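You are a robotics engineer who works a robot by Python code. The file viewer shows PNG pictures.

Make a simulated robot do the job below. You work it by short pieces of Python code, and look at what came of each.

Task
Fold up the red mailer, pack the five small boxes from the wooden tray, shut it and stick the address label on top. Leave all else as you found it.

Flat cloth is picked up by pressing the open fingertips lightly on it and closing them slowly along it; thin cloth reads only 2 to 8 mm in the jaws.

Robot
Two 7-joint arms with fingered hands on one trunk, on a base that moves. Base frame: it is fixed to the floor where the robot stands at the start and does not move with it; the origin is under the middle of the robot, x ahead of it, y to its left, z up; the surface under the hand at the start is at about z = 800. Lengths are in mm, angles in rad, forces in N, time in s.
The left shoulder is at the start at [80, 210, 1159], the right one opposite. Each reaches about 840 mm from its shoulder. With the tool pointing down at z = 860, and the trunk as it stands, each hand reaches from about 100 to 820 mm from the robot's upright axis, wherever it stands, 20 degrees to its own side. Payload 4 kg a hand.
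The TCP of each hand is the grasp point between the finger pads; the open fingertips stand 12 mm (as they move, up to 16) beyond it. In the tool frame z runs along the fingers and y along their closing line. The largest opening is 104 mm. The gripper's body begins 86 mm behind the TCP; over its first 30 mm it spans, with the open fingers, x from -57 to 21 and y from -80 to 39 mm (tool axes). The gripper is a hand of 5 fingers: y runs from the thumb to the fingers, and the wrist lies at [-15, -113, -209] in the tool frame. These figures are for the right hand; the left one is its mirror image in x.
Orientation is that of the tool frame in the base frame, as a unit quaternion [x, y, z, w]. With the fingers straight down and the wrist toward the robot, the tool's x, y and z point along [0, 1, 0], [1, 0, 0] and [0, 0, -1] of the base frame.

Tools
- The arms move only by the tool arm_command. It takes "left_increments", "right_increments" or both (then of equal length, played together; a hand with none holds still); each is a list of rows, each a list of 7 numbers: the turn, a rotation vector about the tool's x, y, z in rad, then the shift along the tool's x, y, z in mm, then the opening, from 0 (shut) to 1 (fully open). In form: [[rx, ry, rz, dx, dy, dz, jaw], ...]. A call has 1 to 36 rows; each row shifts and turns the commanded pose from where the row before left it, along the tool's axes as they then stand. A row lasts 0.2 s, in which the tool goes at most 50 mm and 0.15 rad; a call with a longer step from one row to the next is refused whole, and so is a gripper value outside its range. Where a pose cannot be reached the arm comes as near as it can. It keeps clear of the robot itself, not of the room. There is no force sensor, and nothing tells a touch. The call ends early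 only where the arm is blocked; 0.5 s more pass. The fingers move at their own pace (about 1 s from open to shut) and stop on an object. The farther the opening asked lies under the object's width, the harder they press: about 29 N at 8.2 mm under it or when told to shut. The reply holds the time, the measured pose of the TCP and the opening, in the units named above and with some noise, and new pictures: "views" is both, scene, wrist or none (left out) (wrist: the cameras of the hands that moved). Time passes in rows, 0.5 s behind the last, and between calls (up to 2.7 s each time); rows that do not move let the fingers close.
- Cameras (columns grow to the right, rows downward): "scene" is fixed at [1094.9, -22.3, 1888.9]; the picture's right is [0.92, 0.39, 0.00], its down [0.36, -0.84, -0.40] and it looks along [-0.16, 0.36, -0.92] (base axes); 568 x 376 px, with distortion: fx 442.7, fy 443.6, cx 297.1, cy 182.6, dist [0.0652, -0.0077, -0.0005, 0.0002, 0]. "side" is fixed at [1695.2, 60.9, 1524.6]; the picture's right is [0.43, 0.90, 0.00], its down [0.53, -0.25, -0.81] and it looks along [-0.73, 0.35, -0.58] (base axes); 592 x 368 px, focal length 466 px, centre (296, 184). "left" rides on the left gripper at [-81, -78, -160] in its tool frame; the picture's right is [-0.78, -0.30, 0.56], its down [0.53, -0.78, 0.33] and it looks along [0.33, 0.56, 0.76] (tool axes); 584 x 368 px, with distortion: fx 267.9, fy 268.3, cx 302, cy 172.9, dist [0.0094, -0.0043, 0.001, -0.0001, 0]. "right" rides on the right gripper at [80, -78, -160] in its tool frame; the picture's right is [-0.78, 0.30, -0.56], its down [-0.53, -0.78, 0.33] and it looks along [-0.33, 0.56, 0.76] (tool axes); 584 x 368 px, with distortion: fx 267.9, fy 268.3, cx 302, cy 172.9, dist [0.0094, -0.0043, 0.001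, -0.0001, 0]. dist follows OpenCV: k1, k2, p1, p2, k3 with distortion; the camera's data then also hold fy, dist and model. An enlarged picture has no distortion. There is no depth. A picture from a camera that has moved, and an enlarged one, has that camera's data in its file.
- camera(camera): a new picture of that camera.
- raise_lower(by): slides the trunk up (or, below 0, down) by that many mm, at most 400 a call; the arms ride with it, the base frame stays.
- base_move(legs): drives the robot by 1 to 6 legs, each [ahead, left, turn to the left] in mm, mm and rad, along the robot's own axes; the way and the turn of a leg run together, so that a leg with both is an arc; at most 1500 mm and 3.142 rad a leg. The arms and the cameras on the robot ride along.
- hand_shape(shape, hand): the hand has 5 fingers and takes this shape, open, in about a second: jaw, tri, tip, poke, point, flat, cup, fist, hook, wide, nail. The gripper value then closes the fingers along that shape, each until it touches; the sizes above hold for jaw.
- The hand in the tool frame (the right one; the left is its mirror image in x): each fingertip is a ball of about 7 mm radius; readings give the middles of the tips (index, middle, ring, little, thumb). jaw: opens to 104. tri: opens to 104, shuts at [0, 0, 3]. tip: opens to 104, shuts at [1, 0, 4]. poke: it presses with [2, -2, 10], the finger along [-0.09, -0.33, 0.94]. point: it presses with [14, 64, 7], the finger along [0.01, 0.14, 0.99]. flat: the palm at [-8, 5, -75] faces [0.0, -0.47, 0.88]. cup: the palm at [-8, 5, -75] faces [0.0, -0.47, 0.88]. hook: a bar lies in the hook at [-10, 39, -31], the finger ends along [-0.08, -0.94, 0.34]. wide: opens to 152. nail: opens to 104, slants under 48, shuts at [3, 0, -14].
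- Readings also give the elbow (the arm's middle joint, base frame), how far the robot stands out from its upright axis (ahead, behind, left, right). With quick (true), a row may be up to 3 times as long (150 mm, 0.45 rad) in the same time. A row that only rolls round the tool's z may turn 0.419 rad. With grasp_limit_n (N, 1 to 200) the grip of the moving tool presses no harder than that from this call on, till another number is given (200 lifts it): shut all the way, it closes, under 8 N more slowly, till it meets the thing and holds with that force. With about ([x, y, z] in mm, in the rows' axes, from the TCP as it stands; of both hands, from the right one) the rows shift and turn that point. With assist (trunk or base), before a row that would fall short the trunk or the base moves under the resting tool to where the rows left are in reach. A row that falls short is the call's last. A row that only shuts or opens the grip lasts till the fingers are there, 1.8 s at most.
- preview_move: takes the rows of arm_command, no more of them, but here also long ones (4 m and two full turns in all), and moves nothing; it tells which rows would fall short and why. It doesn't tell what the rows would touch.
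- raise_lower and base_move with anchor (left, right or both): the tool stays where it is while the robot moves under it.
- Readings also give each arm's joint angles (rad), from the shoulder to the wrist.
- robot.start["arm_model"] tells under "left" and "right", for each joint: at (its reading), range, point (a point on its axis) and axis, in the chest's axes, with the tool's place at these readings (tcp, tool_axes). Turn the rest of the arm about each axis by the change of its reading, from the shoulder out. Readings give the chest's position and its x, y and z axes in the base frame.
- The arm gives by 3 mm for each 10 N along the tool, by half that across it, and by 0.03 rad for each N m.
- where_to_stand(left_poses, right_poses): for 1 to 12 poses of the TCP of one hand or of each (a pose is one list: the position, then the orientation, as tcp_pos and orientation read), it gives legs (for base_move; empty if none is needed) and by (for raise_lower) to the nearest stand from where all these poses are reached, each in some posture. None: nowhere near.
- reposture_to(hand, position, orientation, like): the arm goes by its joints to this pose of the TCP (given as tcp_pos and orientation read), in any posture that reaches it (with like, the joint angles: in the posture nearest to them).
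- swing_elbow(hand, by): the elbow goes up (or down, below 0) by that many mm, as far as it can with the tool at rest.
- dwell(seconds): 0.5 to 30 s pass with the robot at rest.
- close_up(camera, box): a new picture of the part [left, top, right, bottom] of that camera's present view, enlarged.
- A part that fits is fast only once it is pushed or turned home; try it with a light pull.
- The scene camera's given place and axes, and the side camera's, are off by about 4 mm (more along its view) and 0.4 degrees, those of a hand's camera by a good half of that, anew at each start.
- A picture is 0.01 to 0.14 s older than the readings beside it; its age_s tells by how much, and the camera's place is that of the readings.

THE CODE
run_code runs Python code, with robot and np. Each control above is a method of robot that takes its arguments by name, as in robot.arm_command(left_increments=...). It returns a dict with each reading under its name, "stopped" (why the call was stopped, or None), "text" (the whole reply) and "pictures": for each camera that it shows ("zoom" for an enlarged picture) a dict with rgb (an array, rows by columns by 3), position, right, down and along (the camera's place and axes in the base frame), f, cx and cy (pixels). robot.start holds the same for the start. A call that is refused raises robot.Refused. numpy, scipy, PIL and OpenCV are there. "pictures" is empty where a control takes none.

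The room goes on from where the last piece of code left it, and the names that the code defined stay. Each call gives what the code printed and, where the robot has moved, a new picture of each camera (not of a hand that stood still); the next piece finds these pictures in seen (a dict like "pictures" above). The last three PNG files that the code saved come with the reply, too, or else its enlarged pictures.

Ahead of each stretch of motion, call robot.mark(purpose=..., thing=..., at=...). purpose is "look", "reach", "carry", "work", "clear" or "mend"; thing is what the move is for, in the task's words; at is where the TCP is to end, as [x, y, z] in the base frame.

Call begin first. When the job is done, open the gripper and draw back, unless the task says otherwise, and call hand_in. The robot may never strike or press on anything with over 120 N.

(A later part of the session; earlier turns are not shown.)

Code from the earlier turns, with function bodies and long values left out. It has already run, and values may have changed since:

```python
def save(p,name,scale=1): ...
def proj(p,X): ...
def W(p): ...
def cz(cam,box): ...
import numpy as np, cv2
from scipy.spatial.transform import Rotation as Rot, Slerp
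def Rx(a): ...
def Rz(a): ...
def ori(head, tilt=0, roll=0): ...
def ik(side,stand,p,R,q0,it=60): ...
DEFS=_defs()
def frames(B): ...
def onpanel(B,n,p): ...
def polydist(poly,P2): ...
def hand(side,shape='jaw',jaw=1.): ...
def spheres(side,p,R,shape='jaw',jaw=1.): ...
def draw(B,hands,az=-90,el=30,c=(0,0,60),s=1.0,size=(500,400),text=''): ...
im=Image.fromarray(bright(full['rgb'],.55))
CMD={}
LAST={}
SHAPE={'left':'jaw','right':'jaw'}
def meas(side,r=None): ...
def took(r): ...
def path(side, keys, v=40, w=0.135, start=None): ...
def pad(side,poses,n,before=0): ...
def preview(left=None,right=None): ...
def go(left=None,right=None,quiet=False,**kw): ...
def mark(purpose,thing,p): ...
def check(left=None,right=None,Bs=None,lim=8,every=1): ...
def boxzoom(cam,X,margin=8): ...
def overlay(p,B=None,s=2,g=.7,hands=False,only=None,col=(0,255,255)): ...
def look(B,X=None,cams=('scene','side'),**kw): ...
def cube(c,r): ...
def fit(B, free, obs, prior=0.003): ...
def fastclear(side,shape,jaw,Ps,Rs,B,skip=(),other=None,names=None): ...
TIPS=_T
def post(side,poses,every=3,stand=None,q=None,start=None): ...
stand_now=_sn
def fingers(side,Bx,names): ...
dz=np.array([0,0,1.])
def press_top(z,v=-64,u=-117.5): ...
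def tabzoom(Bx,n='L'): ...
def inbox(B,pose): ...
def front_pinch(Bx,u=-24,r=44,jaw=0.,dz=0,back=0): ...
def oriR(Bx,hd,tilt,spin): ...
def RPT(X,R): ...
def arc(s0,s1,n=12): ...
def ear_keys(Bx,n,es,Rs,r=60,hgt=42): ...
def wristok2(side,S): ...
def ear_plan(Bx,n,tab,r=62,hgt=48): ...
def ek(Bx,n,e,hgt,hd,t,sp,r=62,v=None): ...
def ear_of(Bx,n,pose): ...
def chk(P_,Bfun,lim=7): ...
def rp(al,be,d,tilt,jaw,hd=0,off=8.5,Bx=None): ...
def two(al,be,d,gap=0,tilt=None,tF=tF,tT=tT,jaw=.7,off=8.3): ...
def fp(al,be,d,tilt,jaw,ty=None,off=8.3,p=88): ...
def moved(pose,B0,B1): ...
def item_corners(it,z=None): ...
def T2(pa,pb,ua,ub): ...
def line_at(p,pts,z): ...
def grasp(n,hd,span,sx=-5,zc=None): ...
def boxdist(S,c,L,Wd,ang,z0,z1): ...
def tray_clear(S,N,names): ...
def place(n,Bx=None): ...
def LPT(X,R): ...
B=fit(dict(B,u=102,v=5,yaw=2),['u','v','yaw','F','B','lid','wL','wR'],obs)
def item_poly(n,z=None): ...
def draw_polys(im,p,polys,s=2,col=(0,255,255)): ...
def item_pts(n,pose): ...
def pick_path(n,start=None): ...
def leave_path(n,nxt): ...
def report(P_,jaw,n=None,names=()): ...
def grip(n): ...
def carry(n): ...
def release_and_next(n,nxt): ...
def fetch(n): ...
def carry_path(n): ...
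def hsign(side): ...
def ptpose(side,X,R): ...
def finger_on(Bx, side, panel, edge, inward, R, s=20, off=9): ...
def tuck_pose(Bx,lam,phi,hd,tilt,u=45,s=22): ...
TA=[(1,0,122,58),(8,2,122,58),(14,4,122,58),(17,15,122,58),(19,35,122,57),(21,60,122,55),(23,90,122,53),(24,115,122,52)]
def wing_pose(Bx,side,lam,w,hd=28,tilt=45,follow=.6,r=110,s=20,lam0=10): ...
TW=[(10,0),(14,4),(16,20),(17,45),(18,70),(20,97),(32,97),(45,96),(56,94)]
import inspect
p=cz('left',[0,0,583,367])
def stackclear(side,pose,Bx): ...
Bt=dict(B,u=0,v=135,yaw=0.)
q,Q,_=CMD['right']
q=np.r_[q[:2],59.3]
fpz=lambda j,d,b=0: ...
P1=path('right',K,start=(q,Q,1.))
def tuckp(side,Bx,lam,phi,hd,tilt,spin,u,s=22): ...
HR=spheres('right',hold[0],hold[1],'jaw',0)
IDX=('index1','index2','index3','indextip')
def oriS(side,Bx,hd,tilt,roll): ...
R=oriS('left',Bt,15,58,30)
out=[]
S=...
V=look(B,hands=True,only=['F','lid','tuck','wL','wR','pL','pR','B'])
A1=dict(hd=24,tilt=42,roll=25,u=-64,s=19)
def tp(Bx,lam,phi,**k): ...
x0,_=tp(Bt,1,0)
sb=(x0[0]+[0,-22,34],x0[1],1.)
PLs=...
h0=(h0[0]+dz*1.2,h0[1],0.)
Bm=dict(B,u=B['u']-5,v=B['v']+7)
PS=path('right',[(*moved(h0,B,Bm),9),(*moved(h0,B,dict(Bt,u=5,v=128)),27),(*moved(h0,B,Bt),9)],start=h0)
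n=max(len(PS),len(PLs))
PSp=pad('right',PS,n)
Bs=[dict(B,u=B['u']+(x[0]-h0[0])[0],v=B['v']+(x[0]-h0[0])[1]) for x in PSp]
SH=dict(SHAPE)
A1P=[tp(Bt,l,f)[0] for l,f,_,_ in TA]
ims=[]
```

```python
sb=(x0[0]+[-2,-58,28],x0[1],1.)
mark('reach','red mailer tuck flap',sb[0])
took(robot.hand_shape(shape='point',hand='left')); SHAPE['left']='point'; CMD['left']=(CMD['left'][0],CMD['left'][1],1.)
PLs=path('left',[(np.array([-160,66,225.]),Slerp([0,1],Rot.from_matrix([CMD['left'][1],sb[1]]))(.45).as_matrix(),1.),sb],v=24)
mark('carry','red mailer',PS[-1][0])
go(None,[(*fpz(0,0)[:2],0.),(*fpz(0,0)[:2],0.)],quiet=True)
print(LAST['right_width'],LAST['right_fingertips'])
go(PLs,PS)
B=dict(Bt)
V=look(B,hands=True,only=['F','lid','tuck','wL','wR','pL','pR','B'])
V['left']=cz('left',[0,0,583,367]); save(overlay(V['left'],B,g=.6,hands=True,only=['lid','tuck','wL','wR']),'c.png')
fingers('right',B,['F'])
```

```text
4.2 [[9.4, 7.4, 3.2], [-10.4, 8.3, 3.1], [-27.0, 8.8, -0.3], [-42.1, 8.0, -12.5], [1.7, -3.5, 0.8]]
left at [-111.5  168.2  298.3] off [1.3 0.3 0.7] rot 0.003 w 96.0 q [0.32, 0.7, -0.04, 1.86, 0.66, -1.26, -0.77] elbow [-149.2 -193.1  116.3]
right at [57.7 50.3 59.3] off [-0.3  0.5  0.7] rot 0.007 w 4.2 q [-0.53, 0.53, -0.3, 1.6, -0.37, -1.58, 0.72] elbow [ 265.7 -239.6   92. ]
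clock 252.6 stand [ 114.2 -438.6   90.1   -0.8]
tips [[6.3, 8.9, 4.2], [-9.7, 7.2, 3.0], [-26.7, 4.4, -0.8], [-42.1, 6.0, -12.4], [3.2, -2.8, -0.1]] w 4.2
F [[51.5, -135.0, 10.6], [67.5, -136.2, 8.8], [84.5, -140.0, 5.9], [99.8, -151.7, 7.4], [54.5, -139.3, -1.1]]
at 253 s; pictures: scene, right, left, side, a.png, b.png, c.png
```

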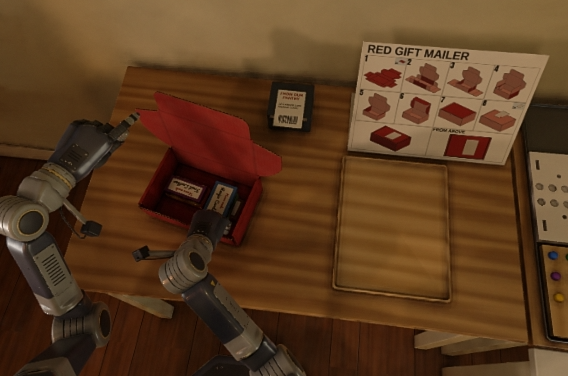

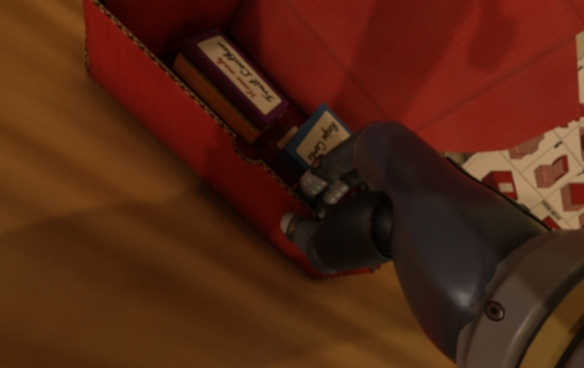

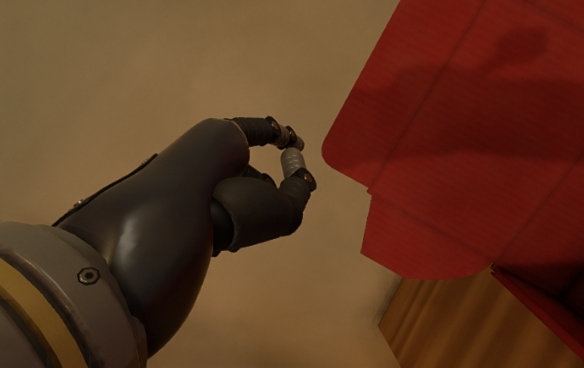

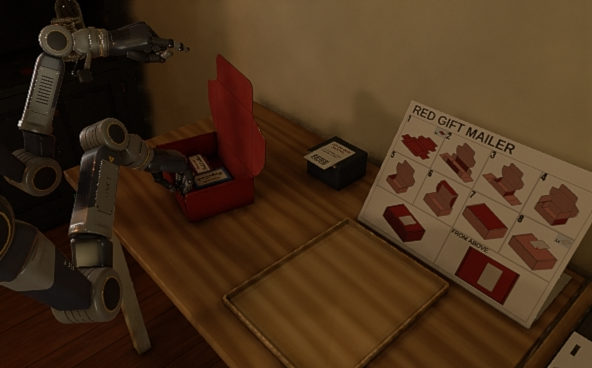

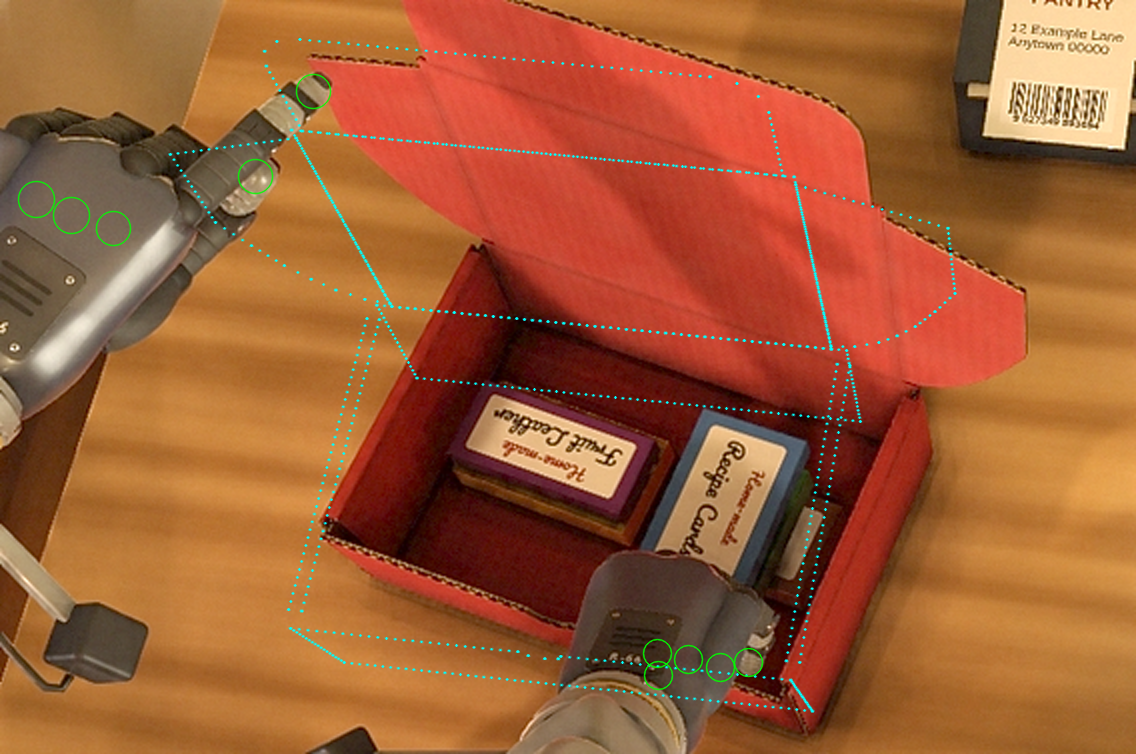

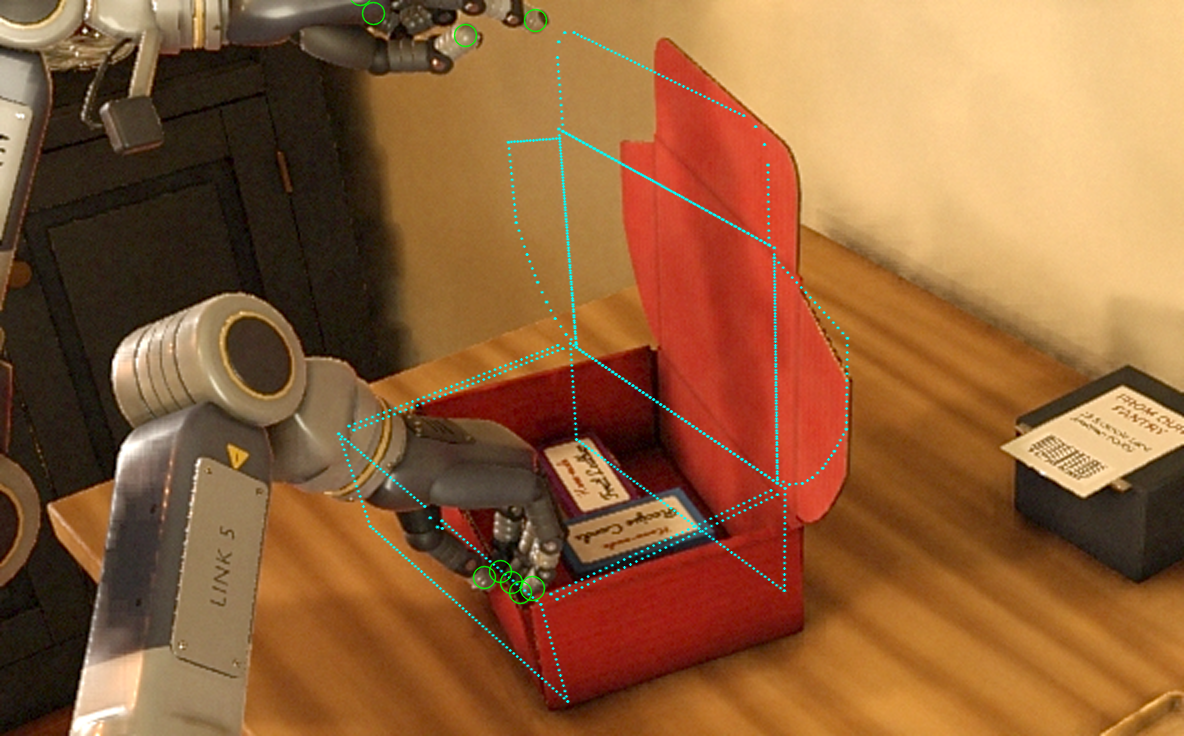

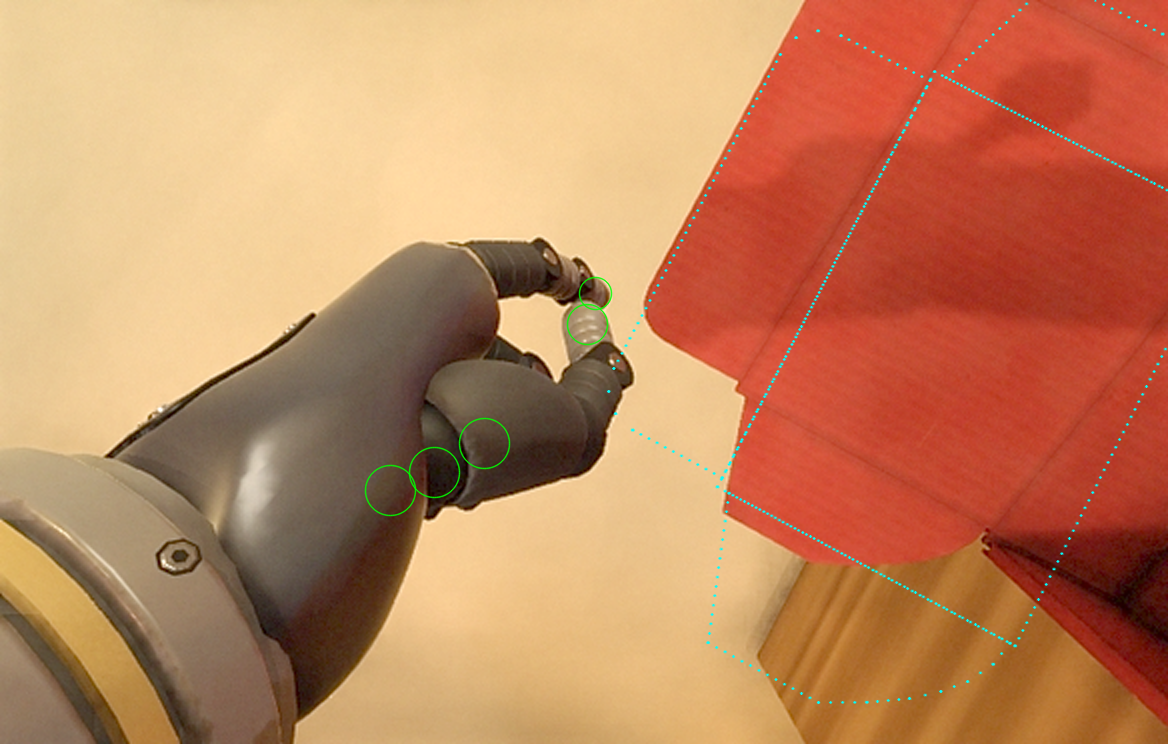

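```python
s_,d_,l_=V['scene'],V['side'],V['left']
obs=[(s_,'wL',(-182,287),(308,58)),(s_,'wR',(182,287),(1026,291)),(s_,'wR',(182,228),(1026,355)),(s_,'lid',(-114.5,317.3),(422,57)),(s_,'lid',(114.5,317.3),(884,209)),(s_,'F',(-122.3,-158),(323,537)),
     (d_,'wL',(-182,287),(622,142)),(d_,'wR',(182,287),(850,378)),(l_,'wL',(-182,287),(724,512)),(l_,'lid',(-114.5,317.3),(737,388)),(l_,'lid',(-114.5,158.3),(985,532))]
B=fit(dict(B,yaw=-16,u=25,v=148),['u','v','yaw','lid'],obs)
print(LAST['left_fingertips'],TIPS['point'][0])
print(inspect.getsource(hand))
V=look(B,hands=True,only=['F','lid','tuck','wL','wR','pL','pR','B'])
p=boxzoom('side',cube(meas('left')[0]+[0,-30,20],[70,70,50])); 
im=overlay(p,None,hands=True); S,N=spheres('left',*meas('left'),'point',1)
for s1,q1 in zip(S,(proj(p,W(S[:,:3]))+.5)*2-.5):
    z=(W(s1[:3])-p['position'])@p['along']; cv2.circle(im,(int(q1[0]),int(q1[1])),int(s1[3]*p['f']*2/z),(255,255,0),1,cv2.LINE_AA)
save(im,'c.png')
```

```text
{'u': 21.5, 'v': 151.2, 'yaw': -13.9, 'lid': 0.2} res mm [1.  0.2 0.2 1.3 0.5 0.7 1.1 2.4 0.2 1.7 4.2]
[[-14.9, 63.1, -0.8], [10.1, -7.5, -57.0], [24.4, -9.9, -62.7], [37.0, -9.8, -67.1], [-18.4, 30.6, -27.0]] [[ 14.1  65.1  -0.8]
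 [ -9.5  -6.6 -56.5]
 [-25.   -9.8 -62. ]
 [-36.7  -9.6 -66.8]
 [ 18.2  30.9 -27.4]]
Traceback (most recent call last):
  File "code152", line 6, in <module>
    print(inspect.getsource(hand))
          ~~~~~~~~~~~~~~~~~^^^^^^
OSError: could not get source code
at 253 s; pictures: none, as the robot has not moved
```

```python
def hov(p,side,g=.7):
    im=overlay(p,None,hands=True,g=g); S,N=spheres(side,*meas(side),SHAPE[side],CMD[side][2])
    for s1,q1 in zip(S,(proj(p,W(S[:,:3]))+.5)*2-.5):
        z=(W(s1[:3])-p['position'])@p['along']
        if z>60 and abs(q1).max()<4000: cv2.circle(im,(int(q1[0]),int(q1[1])),int(s1[3]*p['f']*2/z),(0,255,255),1,cv2.LINE_AA)
    return im
c=meas('left')[0]+[0,-30,20]
save(hov(boxzoom('side',cube(c,[60,70,40])),'left',.55),'a.png'); save(hov(boxzoom('scene',cube(c,[60,70,40])),'left'),'b.png'); save(hov(l_,'left'),'c.png')
S,N=hand('right','point',1.); print([(n,s.round().tolist()) for s,n in zip(S,N) if n.startswith('thumb')])
```

```text
[('thumb1', [5.0, -48.0, -102.0, 19.0]), ('thumb1', [7.0, -45.0, -95.0, 18.0]), ('thumb1', [9.0, -42.0, -89.0, 18.0]), ('thumb1', [11.0, -39.0, -82.0, 17.0]), ('thumb1', [14.0, -37.0, -75.0, 17.0]), ('thumb1', [16.0, -34.0, -68.0, 16.0]), ('thumb1', [18.0, -31.0, -62.0, 16.0]), ('thumb1', [20.0, -28.0, -55.0, 15.0]), ('thumb2', [20.0, -28.0, -55.0, 12.0]), ('thumb2', [20.0, -23.0, -50.0, 12.0]), ('thumb2', [21.0, -18.0, -45.0, 11.0]), ('thumb2', [21.0, -13.0, -40.0, 11.0]), ('thumb2', [21.0, -7.0, -36.0, 11.0]), ('thumb2', [21.0, -2.0, -31.0, 10.0]), ('thumb2', [22.0, 3.0, -26.0, 10.0]), ('thumb2', [22.0, 8.0, -21.0, 10.0]), ('thumb3', [22.0, 8.0, -21.0, 9.0]), ('thumb3', [21.0, 16.0, -23.0, 8.0]), ('thumb3', [19.0, 23.0, -25.0, 8.0]), ('thumbtip', [18.0, 31.0, -27.0, 7.0])]
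at 253 s; pictures: a.png, b.png, c.png
```

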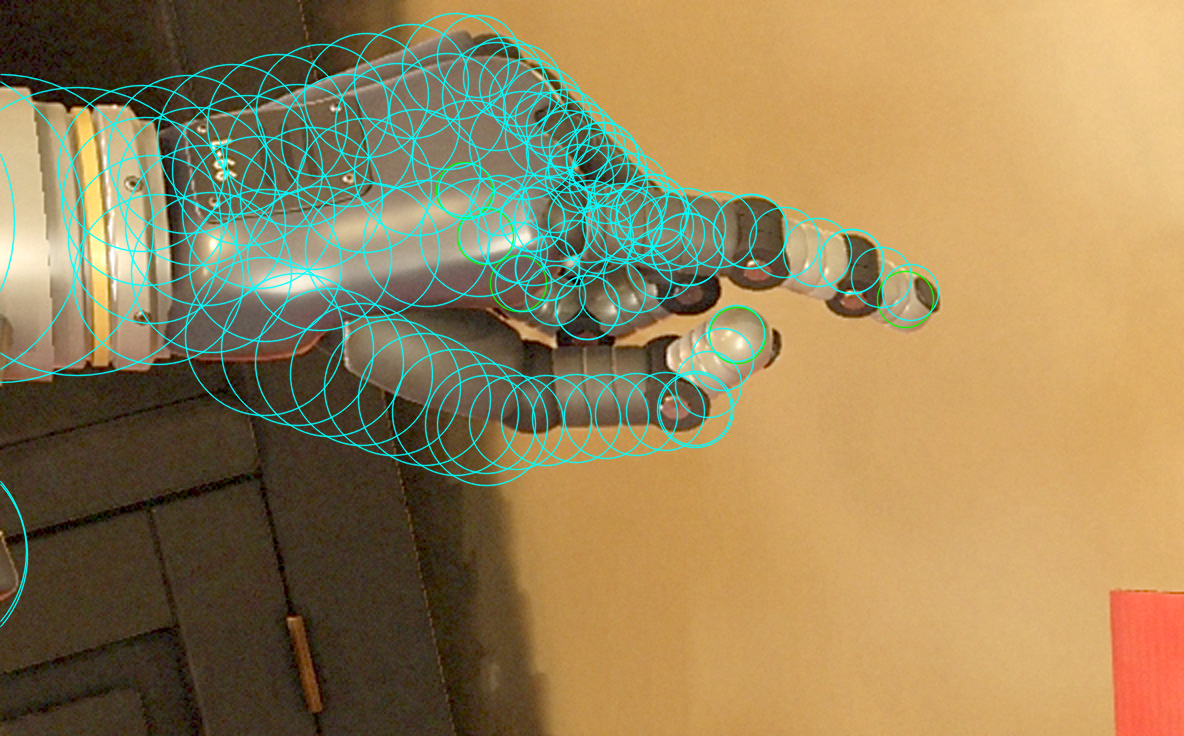

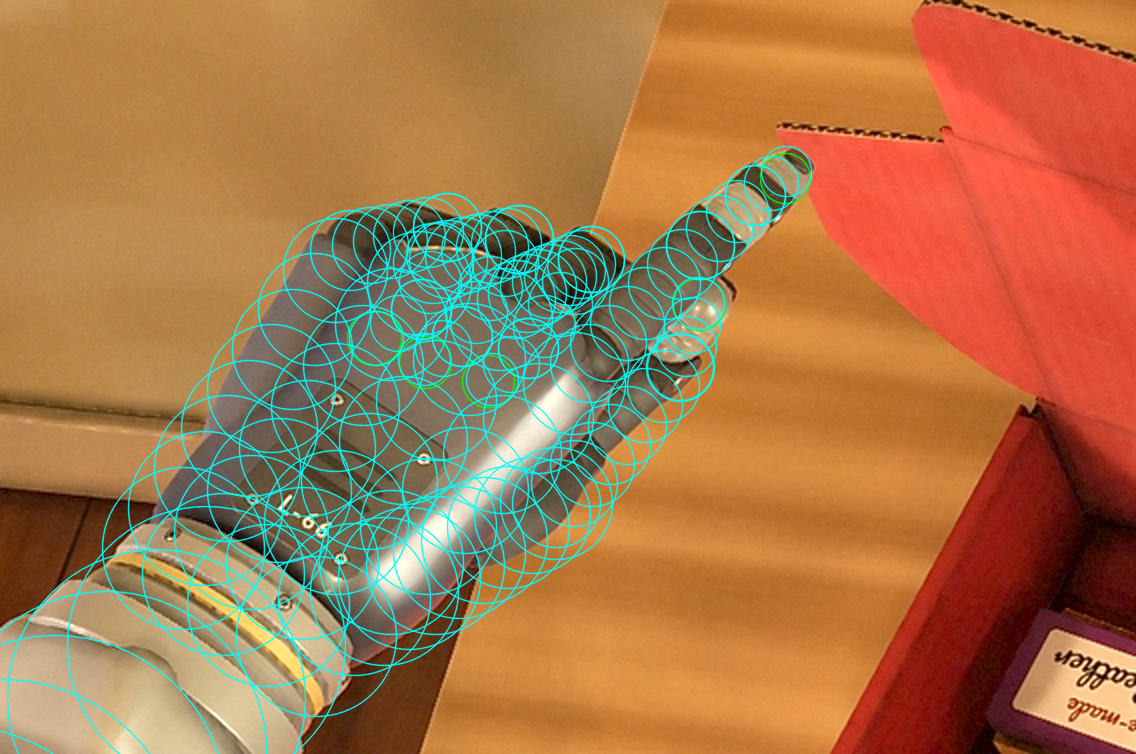

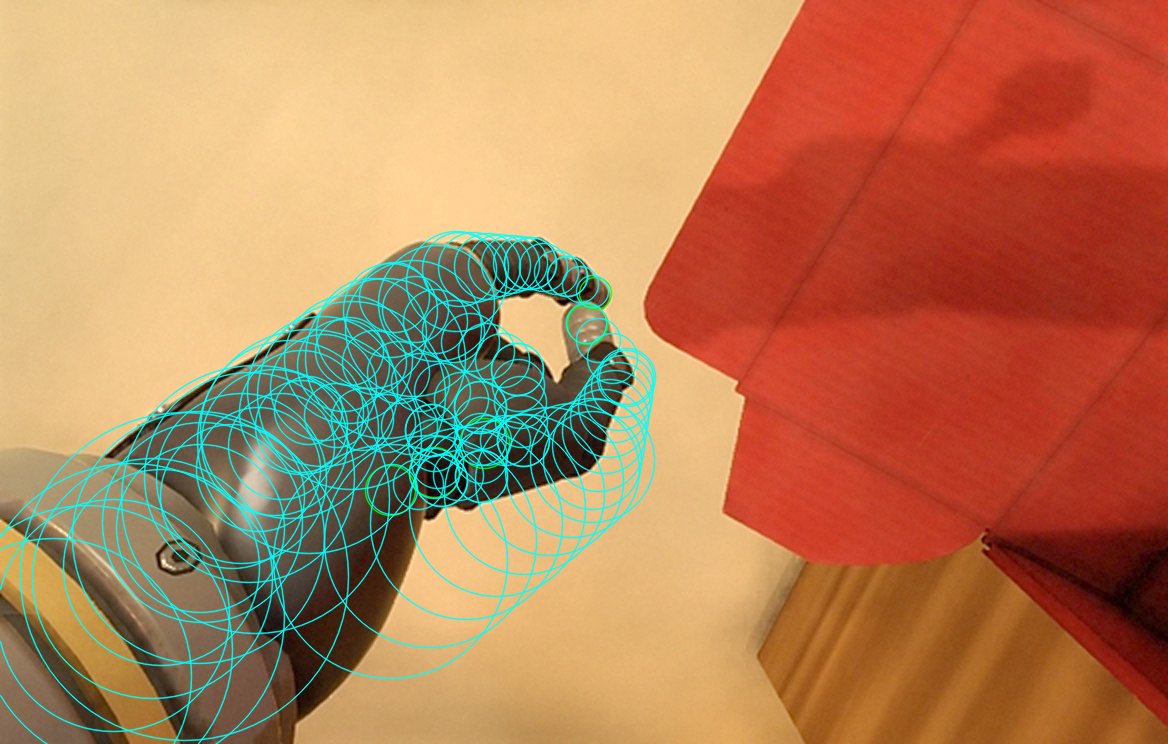

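```python
p,R,j=CMD['right']; e=(p+[4,2,0],Rz(15)@R,0.)
PS2=path('right',[e],w=.065)
mark('carry','red mailer',e[0])
go(None,PS2)
B=dict(B,u=4,v=137,yaw=0.)
V=look(B,hands=True,only=['F','lid','tuck','wL','wR','pL','pR','B'])
V['left']=cz('left',[0,0,583,367]); save(overlay(V['left'],B,g=.6,hands=True,only=['lid','tuck','wL','wR']),'c.png')
fingers('right',B,['F'])
```

```text
left at [-112.   168.   298.3] off [0.8 0.1 0.7] rot 0.003 w 96.0 q [0.32, 0.7, -0.04, 1.86, 0.66, -1.26, -0.77] elbow [-149.2 -193.1  116.3]
right at [61.5 50.9 60.9] off [-0.5 -1.   2.3] rot 0.006 w 2.7 q [-0.43, 0.48, -0.28, 1.67, -0.18, -1.46, 0.43] elbow [ 284.9 -248.3   83.9]
clock 254.1 stand [ 114.2 -438.6   90.1   -0.8]
tips [[4.6, 11.0, 4.1], [-10.4, 4.3, 2.6], [-27.6, 2.5, -0.8], [-41.6, 4.7, -12.9], [3.4, -1.7, -0.3]] w 2.7
F [[50.1, -137.0, 9.8], [66.3, -138.1, 7.2], [83.5, -141.1, 9.8], [96.8, -152.9, 15.5], [54.6, -141.3, -2.2]]
at 254 s; pictures: scene, right, side, a.png, b.png, c.png
```

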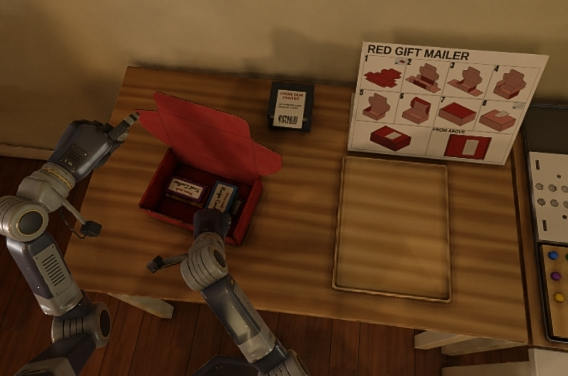

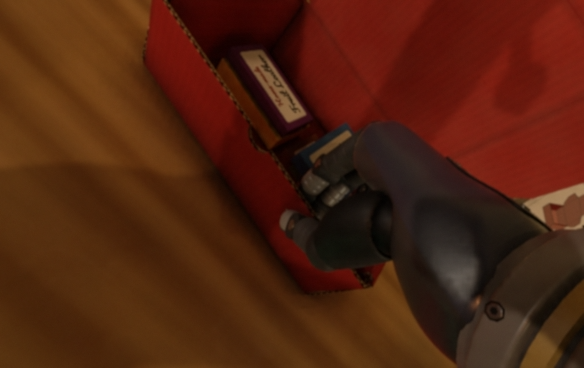

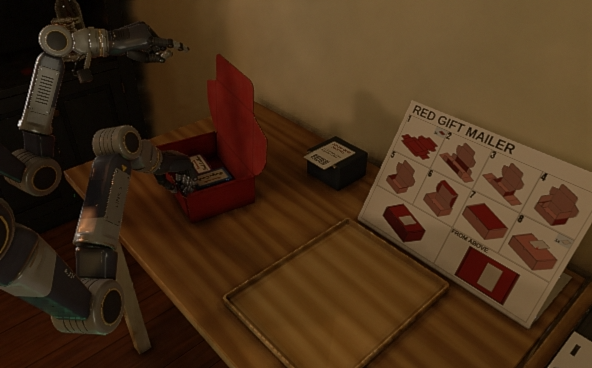

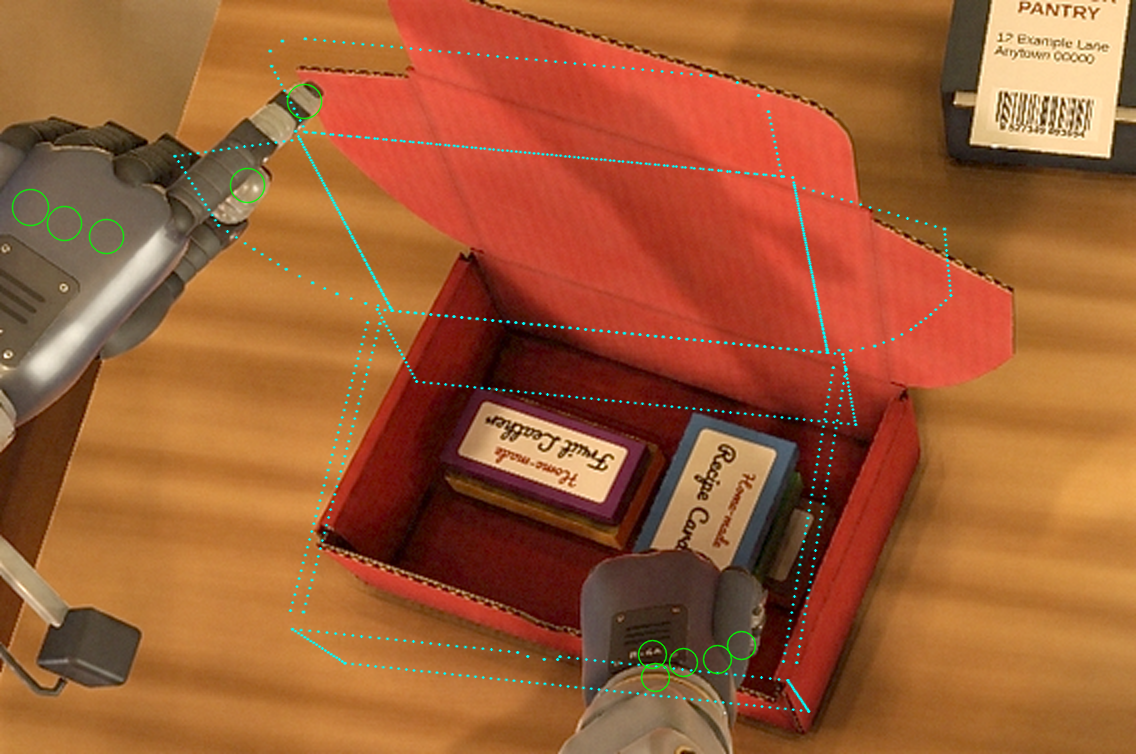

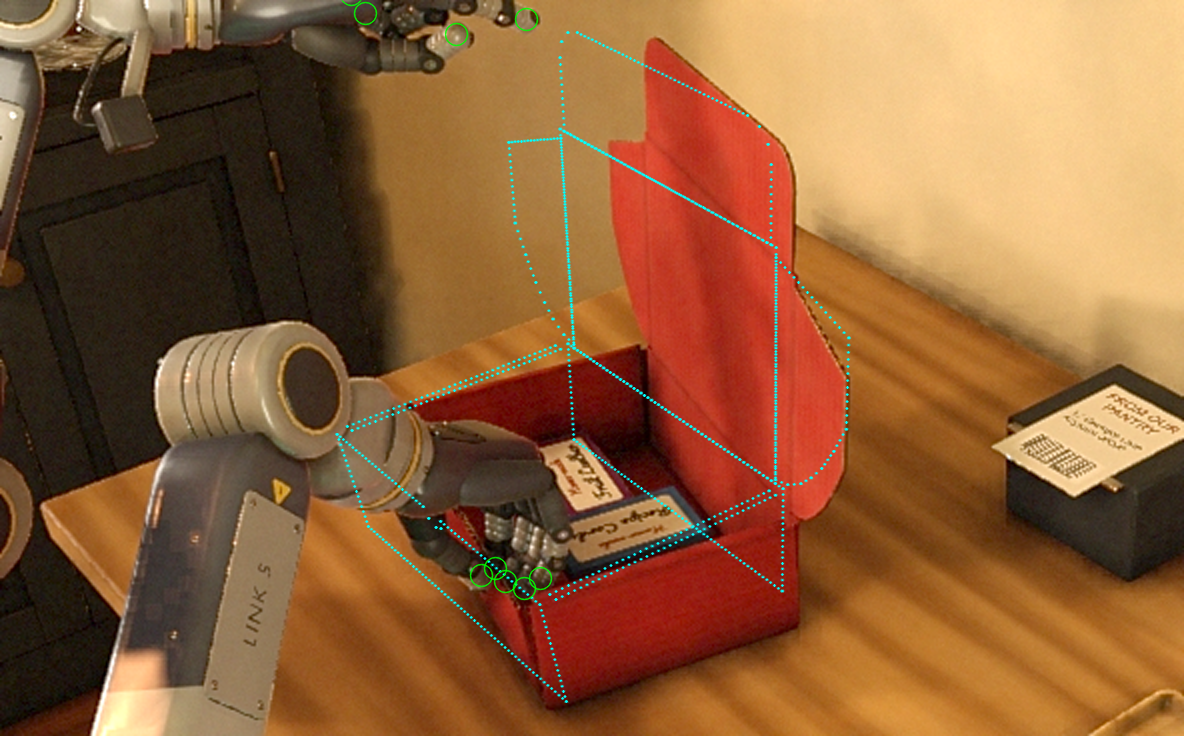

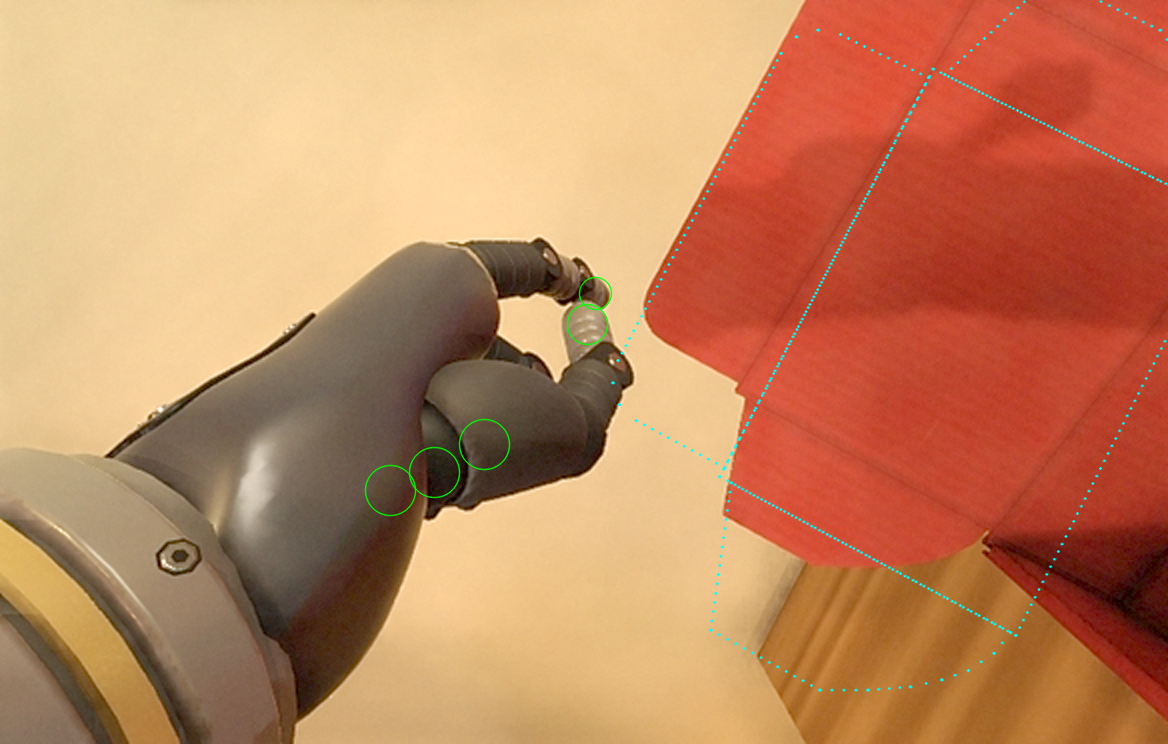

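```python
s_,d_,l_=V['scene'],V['side'],V['left']
obs=[(s_,'wL',(-182,287),(298,69)),(s_,'wR',(182,287),(1014,291)),(s_,'wR',(182,228),(1014,354)),(s_,'lid',(-114.5,317.3),(411,66)),(s_,'lid',(114.5,317.3),(871,210)),(s_,'F',(-122.3,-158),(319,544)),
     (d_,'wL',(-182,287),(610,142)),(d_,'wR',(182,287),(845,374)),(l_,'wL',(-182,287),(724,514)),(l_,'lid',(-114.5,317.3),(737,390))]
B=fit(dict(B,yaw=-14,u=22,v=151),['u','v','yaw','lid'],obs)
HR=spheres('right',*meas('right'),'jaw',0)
for k in(dict(),dict(hd=18),dict(hd=14,roll=15),dict(hd=14,roll=15,u=-40),dict(hd=10,roll=15,u=-20),dict(hd=12,roll=20,u=-30,tilt=40)):
    cs=[];co=[]
    for lam,phi,_,_ in TA:
        x,Bi=tp(B,lam,phi,**k); cs.append(fastclear('left','point',1,x[0][None],x[1][None],Bi,IDX)[0])
        S,N=spheres('left',x[0],x[1],'point',1); co.append((np.linalg.norm(S[:,None,:3]-HR[0][None,:,:3],axis=2)-S[:,3][:,None]-HR[0][:,3]).min())
    print(k,np.round(cs),np.round(co))
def wingp(Bx,side,lam,w,hd=28,tilt=45,roll=0,follow=-.6,r=110,s=20,lam0=10):
    sg=hsign(side); Bi=dict(Bx,lid=lam,wL=w,wR=w); R=Rz(Bx['yaw'])@Rx((lam-lam0)*follow)@ori(90+sg*hd,tilt,-sg*roll)
    return ptpose(side,finger_on(Bi,side,'wR' if sg>0 else 'wL',(sg*182,158.3+r),(-sg,0),R,s),R),Bi
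B2=dict(B,tuck=57)
for side in('left','right'):
    P=[wingp(B2,side,l,w) for l,w in TW]
    print(side,[round(fastclear(side,'point',1,x[0][None],x[1][None],Bi,IDX)[0]) for x,Bi in P])
    for x,Bi in P[::2]:
        q,e,a,pt=ik(side,stand_now(),x[0],x[1],LAST[side+'_joint angles']); print('  ',x[0],np.round(q,2).tolist(),round(e,1),pt[5])
```

```text
{'u': 22.6, 'v': 151.7, 'yaw': -13.0, 'lid': 0.1} res mm [0.6 0.3 0.4 1.4 0.4 0.3 1.5 3.5 0.3 1.1]
{} [ 9.  9.  9. 10. 10. 11. 19. 28.] [123. 107.  95.  85.  77.  74.  75.  78.]
{'hd': 18} [12. 12. 12. 13. 13. 13. 20. 32.] [107.  89.  76.  65.  55.  51.  53.  57.]
{'hd': 14, 'roll': 15} [13. 13. 13. 14. 14. 14. 21. 34.] [104.  85.  71.  59.  45.  39.  36.  36.]
{'hd': 14, 'roll': 15, 'u': -40} [13. 13. 13. 13. 13. 14. 21. 34.] [93. 73. 57. 43. 27. 18. 15. 15.]
{'hd': 10, 'roll': 15, 'u': -20} [14. 15. 15. 15. 15. 14. 21. 34.] [ 82.  64.  46.  29.   8.  -5. -11. -10.]
{'hd': 12, 'roll': 20, 'u': -30, 'tilt': 40} [14. 14. 14. 14. 14. 14. 22. 60.] [88. 67. 50. 34. 15.  4. -1. -1.]
left [20, 20, 21, 21, 24, 31, 29, 16, 9]
   [-173.8  260.6  129.6] [0.45, 0.89, 0.09, 0.75, 1.33, -1.24, -1.44] 0.0 [-334.9   98.3  197.4]
   [-177.7  223.5  125.2] [0.48, 0.79, 0.08, 0.95, 1.26, -1.31, -1.31] 0.0 [-337.8   65.7  205.1]
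   [-153.   172.3  114.8] [0.48, 0.6, 0.08, 1.24, 1.24, -1.35, -1.2] 0.0 [-312.6   16.2  198.6]
   [-135.2  135.3   94.2] [0.52, 0.51, -0.02, 1.39, 1.15, -1.4, -1.03] 0.0 [-291.7   -6.9  204.6]
   [-143.2  115.7   67.1] [0.58, 0.56, -0.13, 1.36, 1.01, -1.51, -0.85] 0.0 [-292.2    5.6  217.3]
right [20, 20, 21, 21, 24, 31, 29, 16, 9]
   [246.8 163.3 129.6] [0.11, 0.2, -0.14, 1.78, 0.42, -0.59, -0.37] 0.0 [320.2 -53.4 197.2]
   [234.  128.2 125.2] [0.04, 0.11, -0.11, 1.9, 0.32, -0.67, -0.25] 0.0 [308.5 -83.9 204.9]
   [189.3  93.1 114.8] [-0.09, 0.01, -0.16, 1.97, 0.03, -0.63, 0.01] 0.0 [ 264.2 -117.4  198.5]
   [157.1  67.6  94.2] [-0.18, 0.02, -0.2, 1.99, -0.11, -0.79, 0.23] 0.0 [ 235.2 -128.9  204.5]
   [155.7  46.6  67.1] [-0.18, 0.07, -0.16, 1.99, 0.02, -1.05, 0.25] 0.0 [ 241.2 -117.9  217.2]
at 254 s; pictures: none, as the robot has not moved
```

```python
A1=dict(hd=17,tilt=42,roll=22,u=-52,s=19)
B0=dict(B); X=[tp(B0,l,f)[0] for l,f in((0.5,0),(8,2),(14,4),(17,15),(18.5,27))]
fw=Rz(B0['yaw'])@[0,1,0]
Pa=path('left',[(X[0][0]-fw*22+dz*24,X[0][1],1.,38),(X[0][0]-fw*3+dz*9,X[0][1],1.,16),(*X[0],8)])
Pb=path('left',[(*X[1],18),(*X[2],18),(*X[3],14),(*X[4],12)],start=X[0])
check(Pa,None,B0,lim=8); print([x[0] for x in X]); print(len(Pa),len(Pb))
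preview(Pa+Pb)
mark('reach','red mailer tuck flap',X[0][0]); go(Pa,None,quiet=True)
mark('work','red mailer tuck flap',X[-1][0]); go(Pb)
B=dict(B0,lid=18.5,tuck=27)
V=look(B,hands=True,only=['F','lid','tuck','wL','wR','pL','pR','B'])
V['left']=cz('left',[0,0,583,367]); save(overlay(V['left'],B,g=.6,hands=True,only=['lid','tuck','wL','wR']),'c.png')
fingers('left',B,['tuck'])
```

```text
3 left [-51.2 250.7 281.9] {'tuck': (7.3, 'indextip')}
4 left [-50.1 255.8 273.7] {'tuck': (3.5, 'index3')}
5 left [-49.7 257.4 267.6] {'tuck': (-1.2, 'index2')}
[array([-49.7, 257.4, 267.6]), array([-57.1, 225.8, 267.5]), array([-63. , 200.2, 264. ]), array([-68.5, 176.5, 256.3]), array([-72.5, 159.2, 246. ])]
6 7
13 rows: every row is in reach
left at [-71.  159.1 246.7] off [ 1.5 -0.1  0.7] rot 0.008 w 96.0 q [0.28, 0.54, -0.05, 1.86, 0.76, -1.16, -0.86] elbow [-127.7 -230.    91.5]
right at [63.  50.2 61.2] off [ 1.  -1.7  2.6] rot 0.01 w 3.0 q [-0.43, 0.48, -0.28, 1.66, -0.19, -1.47, 0.43] elbow [ 284.9 -248.3   83.9]
clock 257.7 stand [ 114.2 -438.6   90.1   -2.2]
tips [[-14.5, 61.1, -0.2], [10.1, -7.5, -57.0], [24.4, -9.9, -62.7], [37.0, -9.8, -67.1], [-18.4, 30.6, -27.0]] w 96.0
tuck [[-52.2, 371.2, -9.9], [-101.3, 426.3, 45.7], [-114.7, 433.4, 42.0], [-125.5, 439.1, 36.7], [-60.7, 395.7, 21.6]]
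at 258 s; pictures: scene, left, side, a.png, b.png, c.png
```

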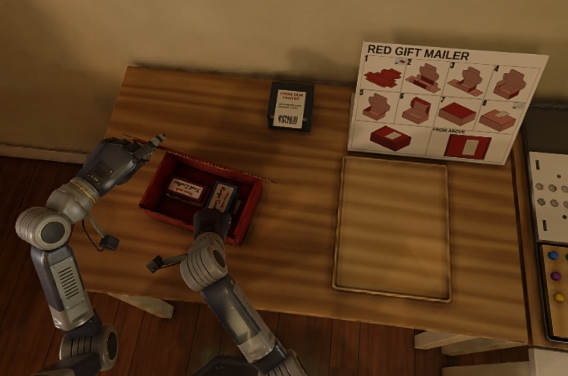

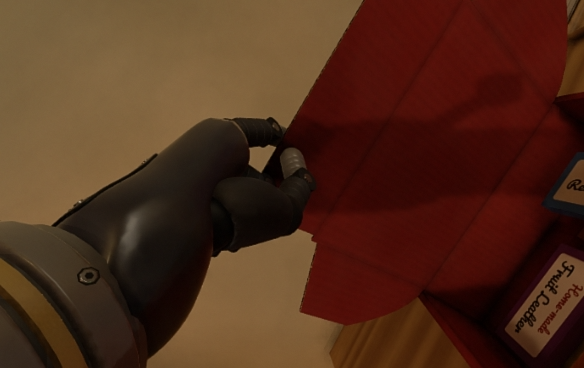

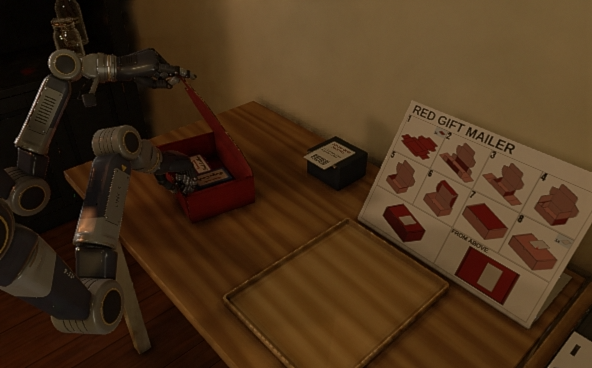

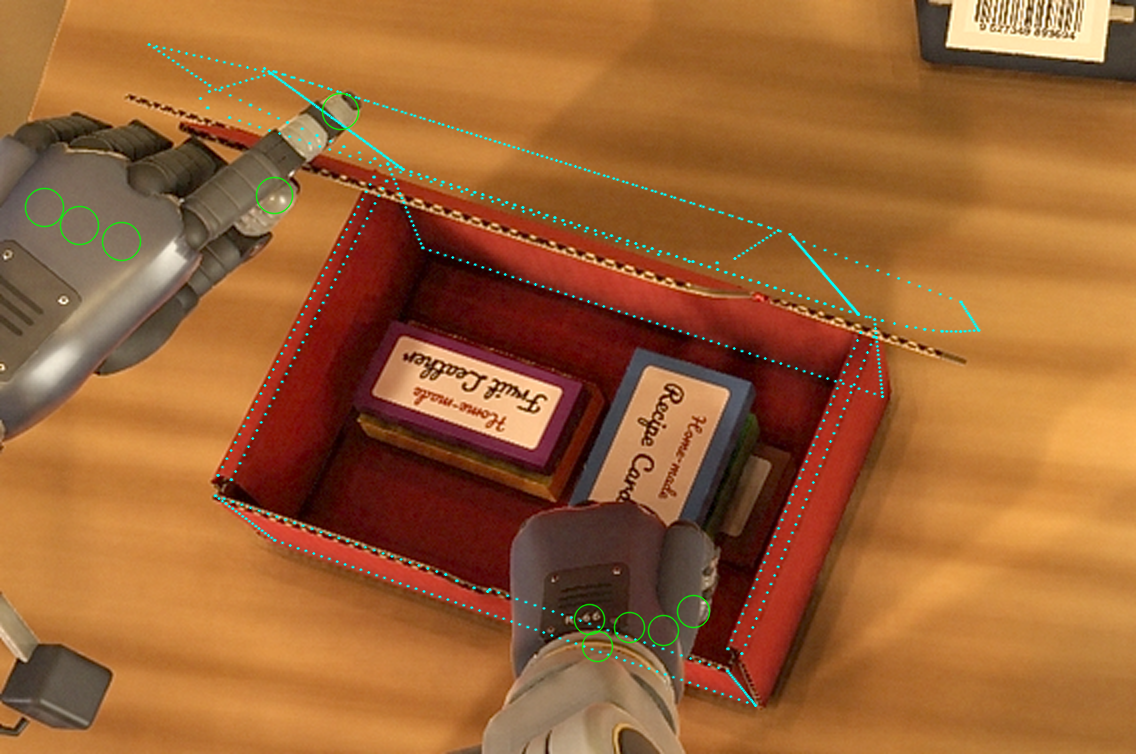

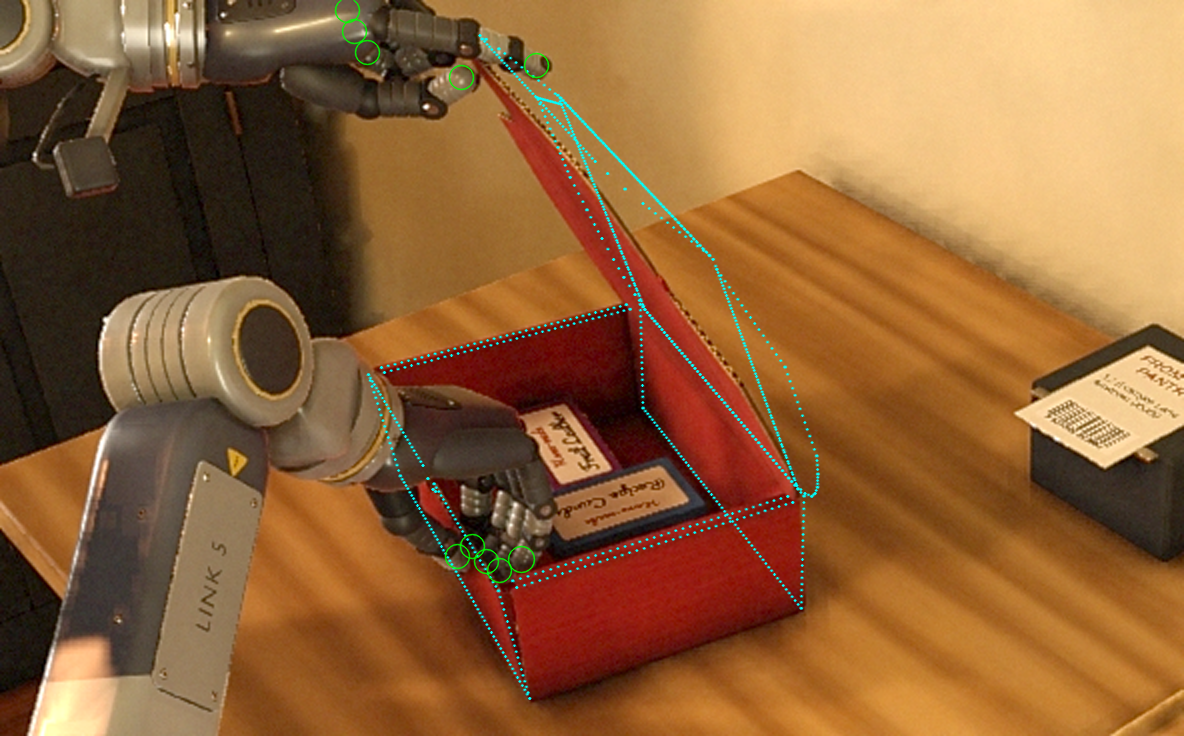

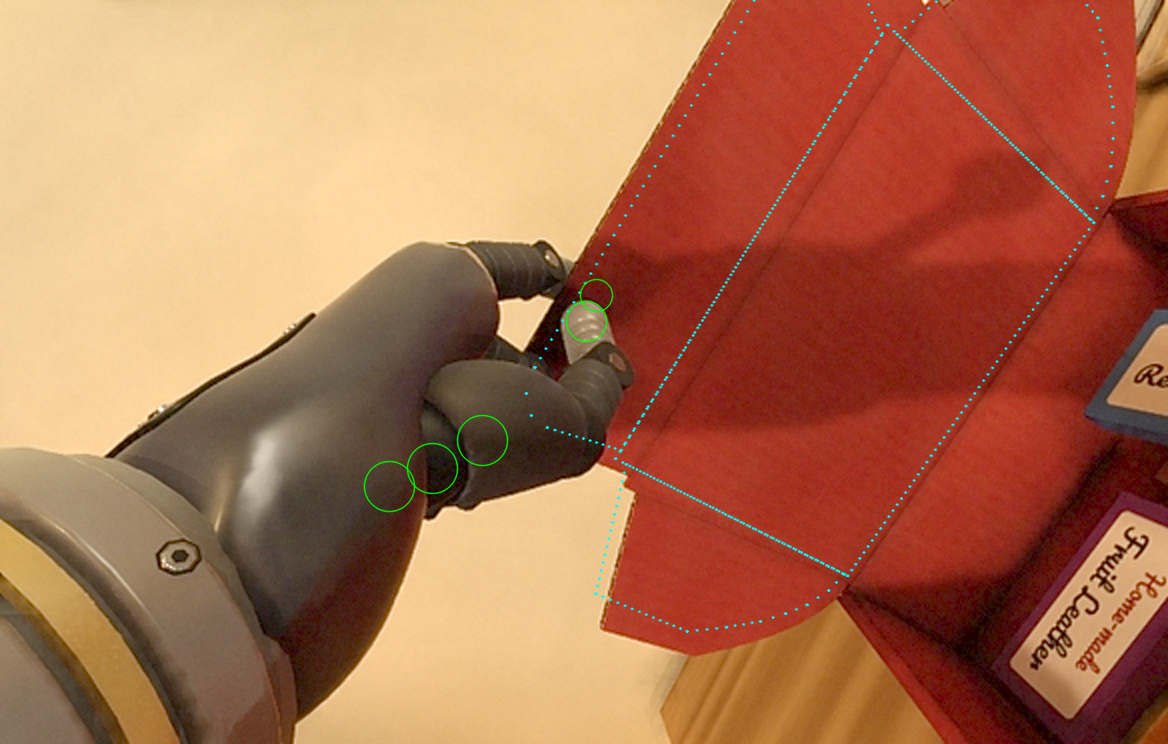

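```python
s_,d_,l_=V['scene'],V['side'],V['left']
obs=[(s_,'wL',(-182,287),(127,97)),(s_,'wR',(182,287),(944,353)),(s_,'wR',(182,228),(966,361)),(s_,'lid',(114.5,317.3),(768,299)),(s_,'F',(-122.3,-158),(215,494)),(s_,'F',(122.3,-158),(728,671)),(s_,'tuck',(87.5,388),(684,288)),
     (d_,'wL',(-182,287),(501,115)),(d_,'lid',(114.5,317.3),(666,282)),(d_,'sR',(202.5,83),(801,497)),(d_,'base',(125.3,-83),(531,698)),(l_,'wL',(-182,287),(603,628)),(l_,'lid',(-114.5,317.3),(626,487)),(l_,'wL',(-182,228),(692,654)),(l_,'lid',(-114.5,158.3),(846,590))]
B=fit(dict(B,lid=26,tuck=5),['u','v','yaw','lid','tuck','B','wL','wR'],obs)
save(overlay(s_,B,only=['lid','tuck','wL','wR','B']),'a.png')
c=onpanel(B,'tuck',(-55,388,0))
save(overlay(boxzoom('side',cube(c,[40,45,35])),B,hands=True,only=['tuck','lid','wL'],g=.55),'b.png')
save(overlay(l_,B,g=.6,hands=True,only=['lid','tuck','wL','wR']),'c.png')
S,N=spheres('left',*meas('left'),'point',1); Rr,t=frames(B)['tuck']; L=(S[:,:3]-t)@Rr; d=np.hypot(polydist(DEFS[4][4],L[:,:2]),L[:,2])-S[:,3]-1.5
for i in np.argsort(d)[:14]: print(N[i],L[i],round(d[i],1))
fingers('left',B,['tuck'])
```

```text
{'u': 22.4, 'v': 152.5, 'yaw': -12.6, 'lid': 22.1, 'tuck': 7.7, 'B': 90.0, 'wL': 0.0, 'wR': 0.7} res mm [ 0.7  1.2  0.4  1.2  0.8  1.6 15.7  1.4  0.2  0.7  1.8  0.1  1.1  1.5  5.1]
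middle2 [-86.4 393.4   3.1] -4.3
middle1 [-86.4 393.4   3.1] -4.3
thumbtip [-60.5 382.9   9.4] 0.9
middle2 [-89.7 393.1   9.9] 1.1
middle1 [-85.5 400.3   4.4] 2.4
ring2 [-104.4  397.1    1.7] 3.1
ring1 [-104.4  397.1    1.7] 3.1
index2 [-52.1 397.2 -12.8] 5.5
thumb3 [-63.  378.9  15.9] 6.7
ring2 [-107.   397.5    8.9] 7.3
index2 [-52.9 404.4  -8. ] 7.7
index1 [-52.9 404.4  -8. ] 7.7
middle2 [-93.1 392.8  16.7] 7.7
index2 [-51.2 390.  -17.5] 7.8
tips [[-14.5, 61.1, -0.2], [10.1, -7.5, -57.0], [24.4, -9.9, -62.7], [37.0, -9.8, -67.1], [-18.4, 30.6, -27.0]] w 96.0
tuck [[-51.7, 364.6, -25.9], [-101.3, 407.7, 39.0], [-114.7, 415.2, 36.7], [-125.6, 421.8, 32.6], [-60.5, 382.4, 9.7]]
at 258 s; pictures: a.png, b.png, c.png
```

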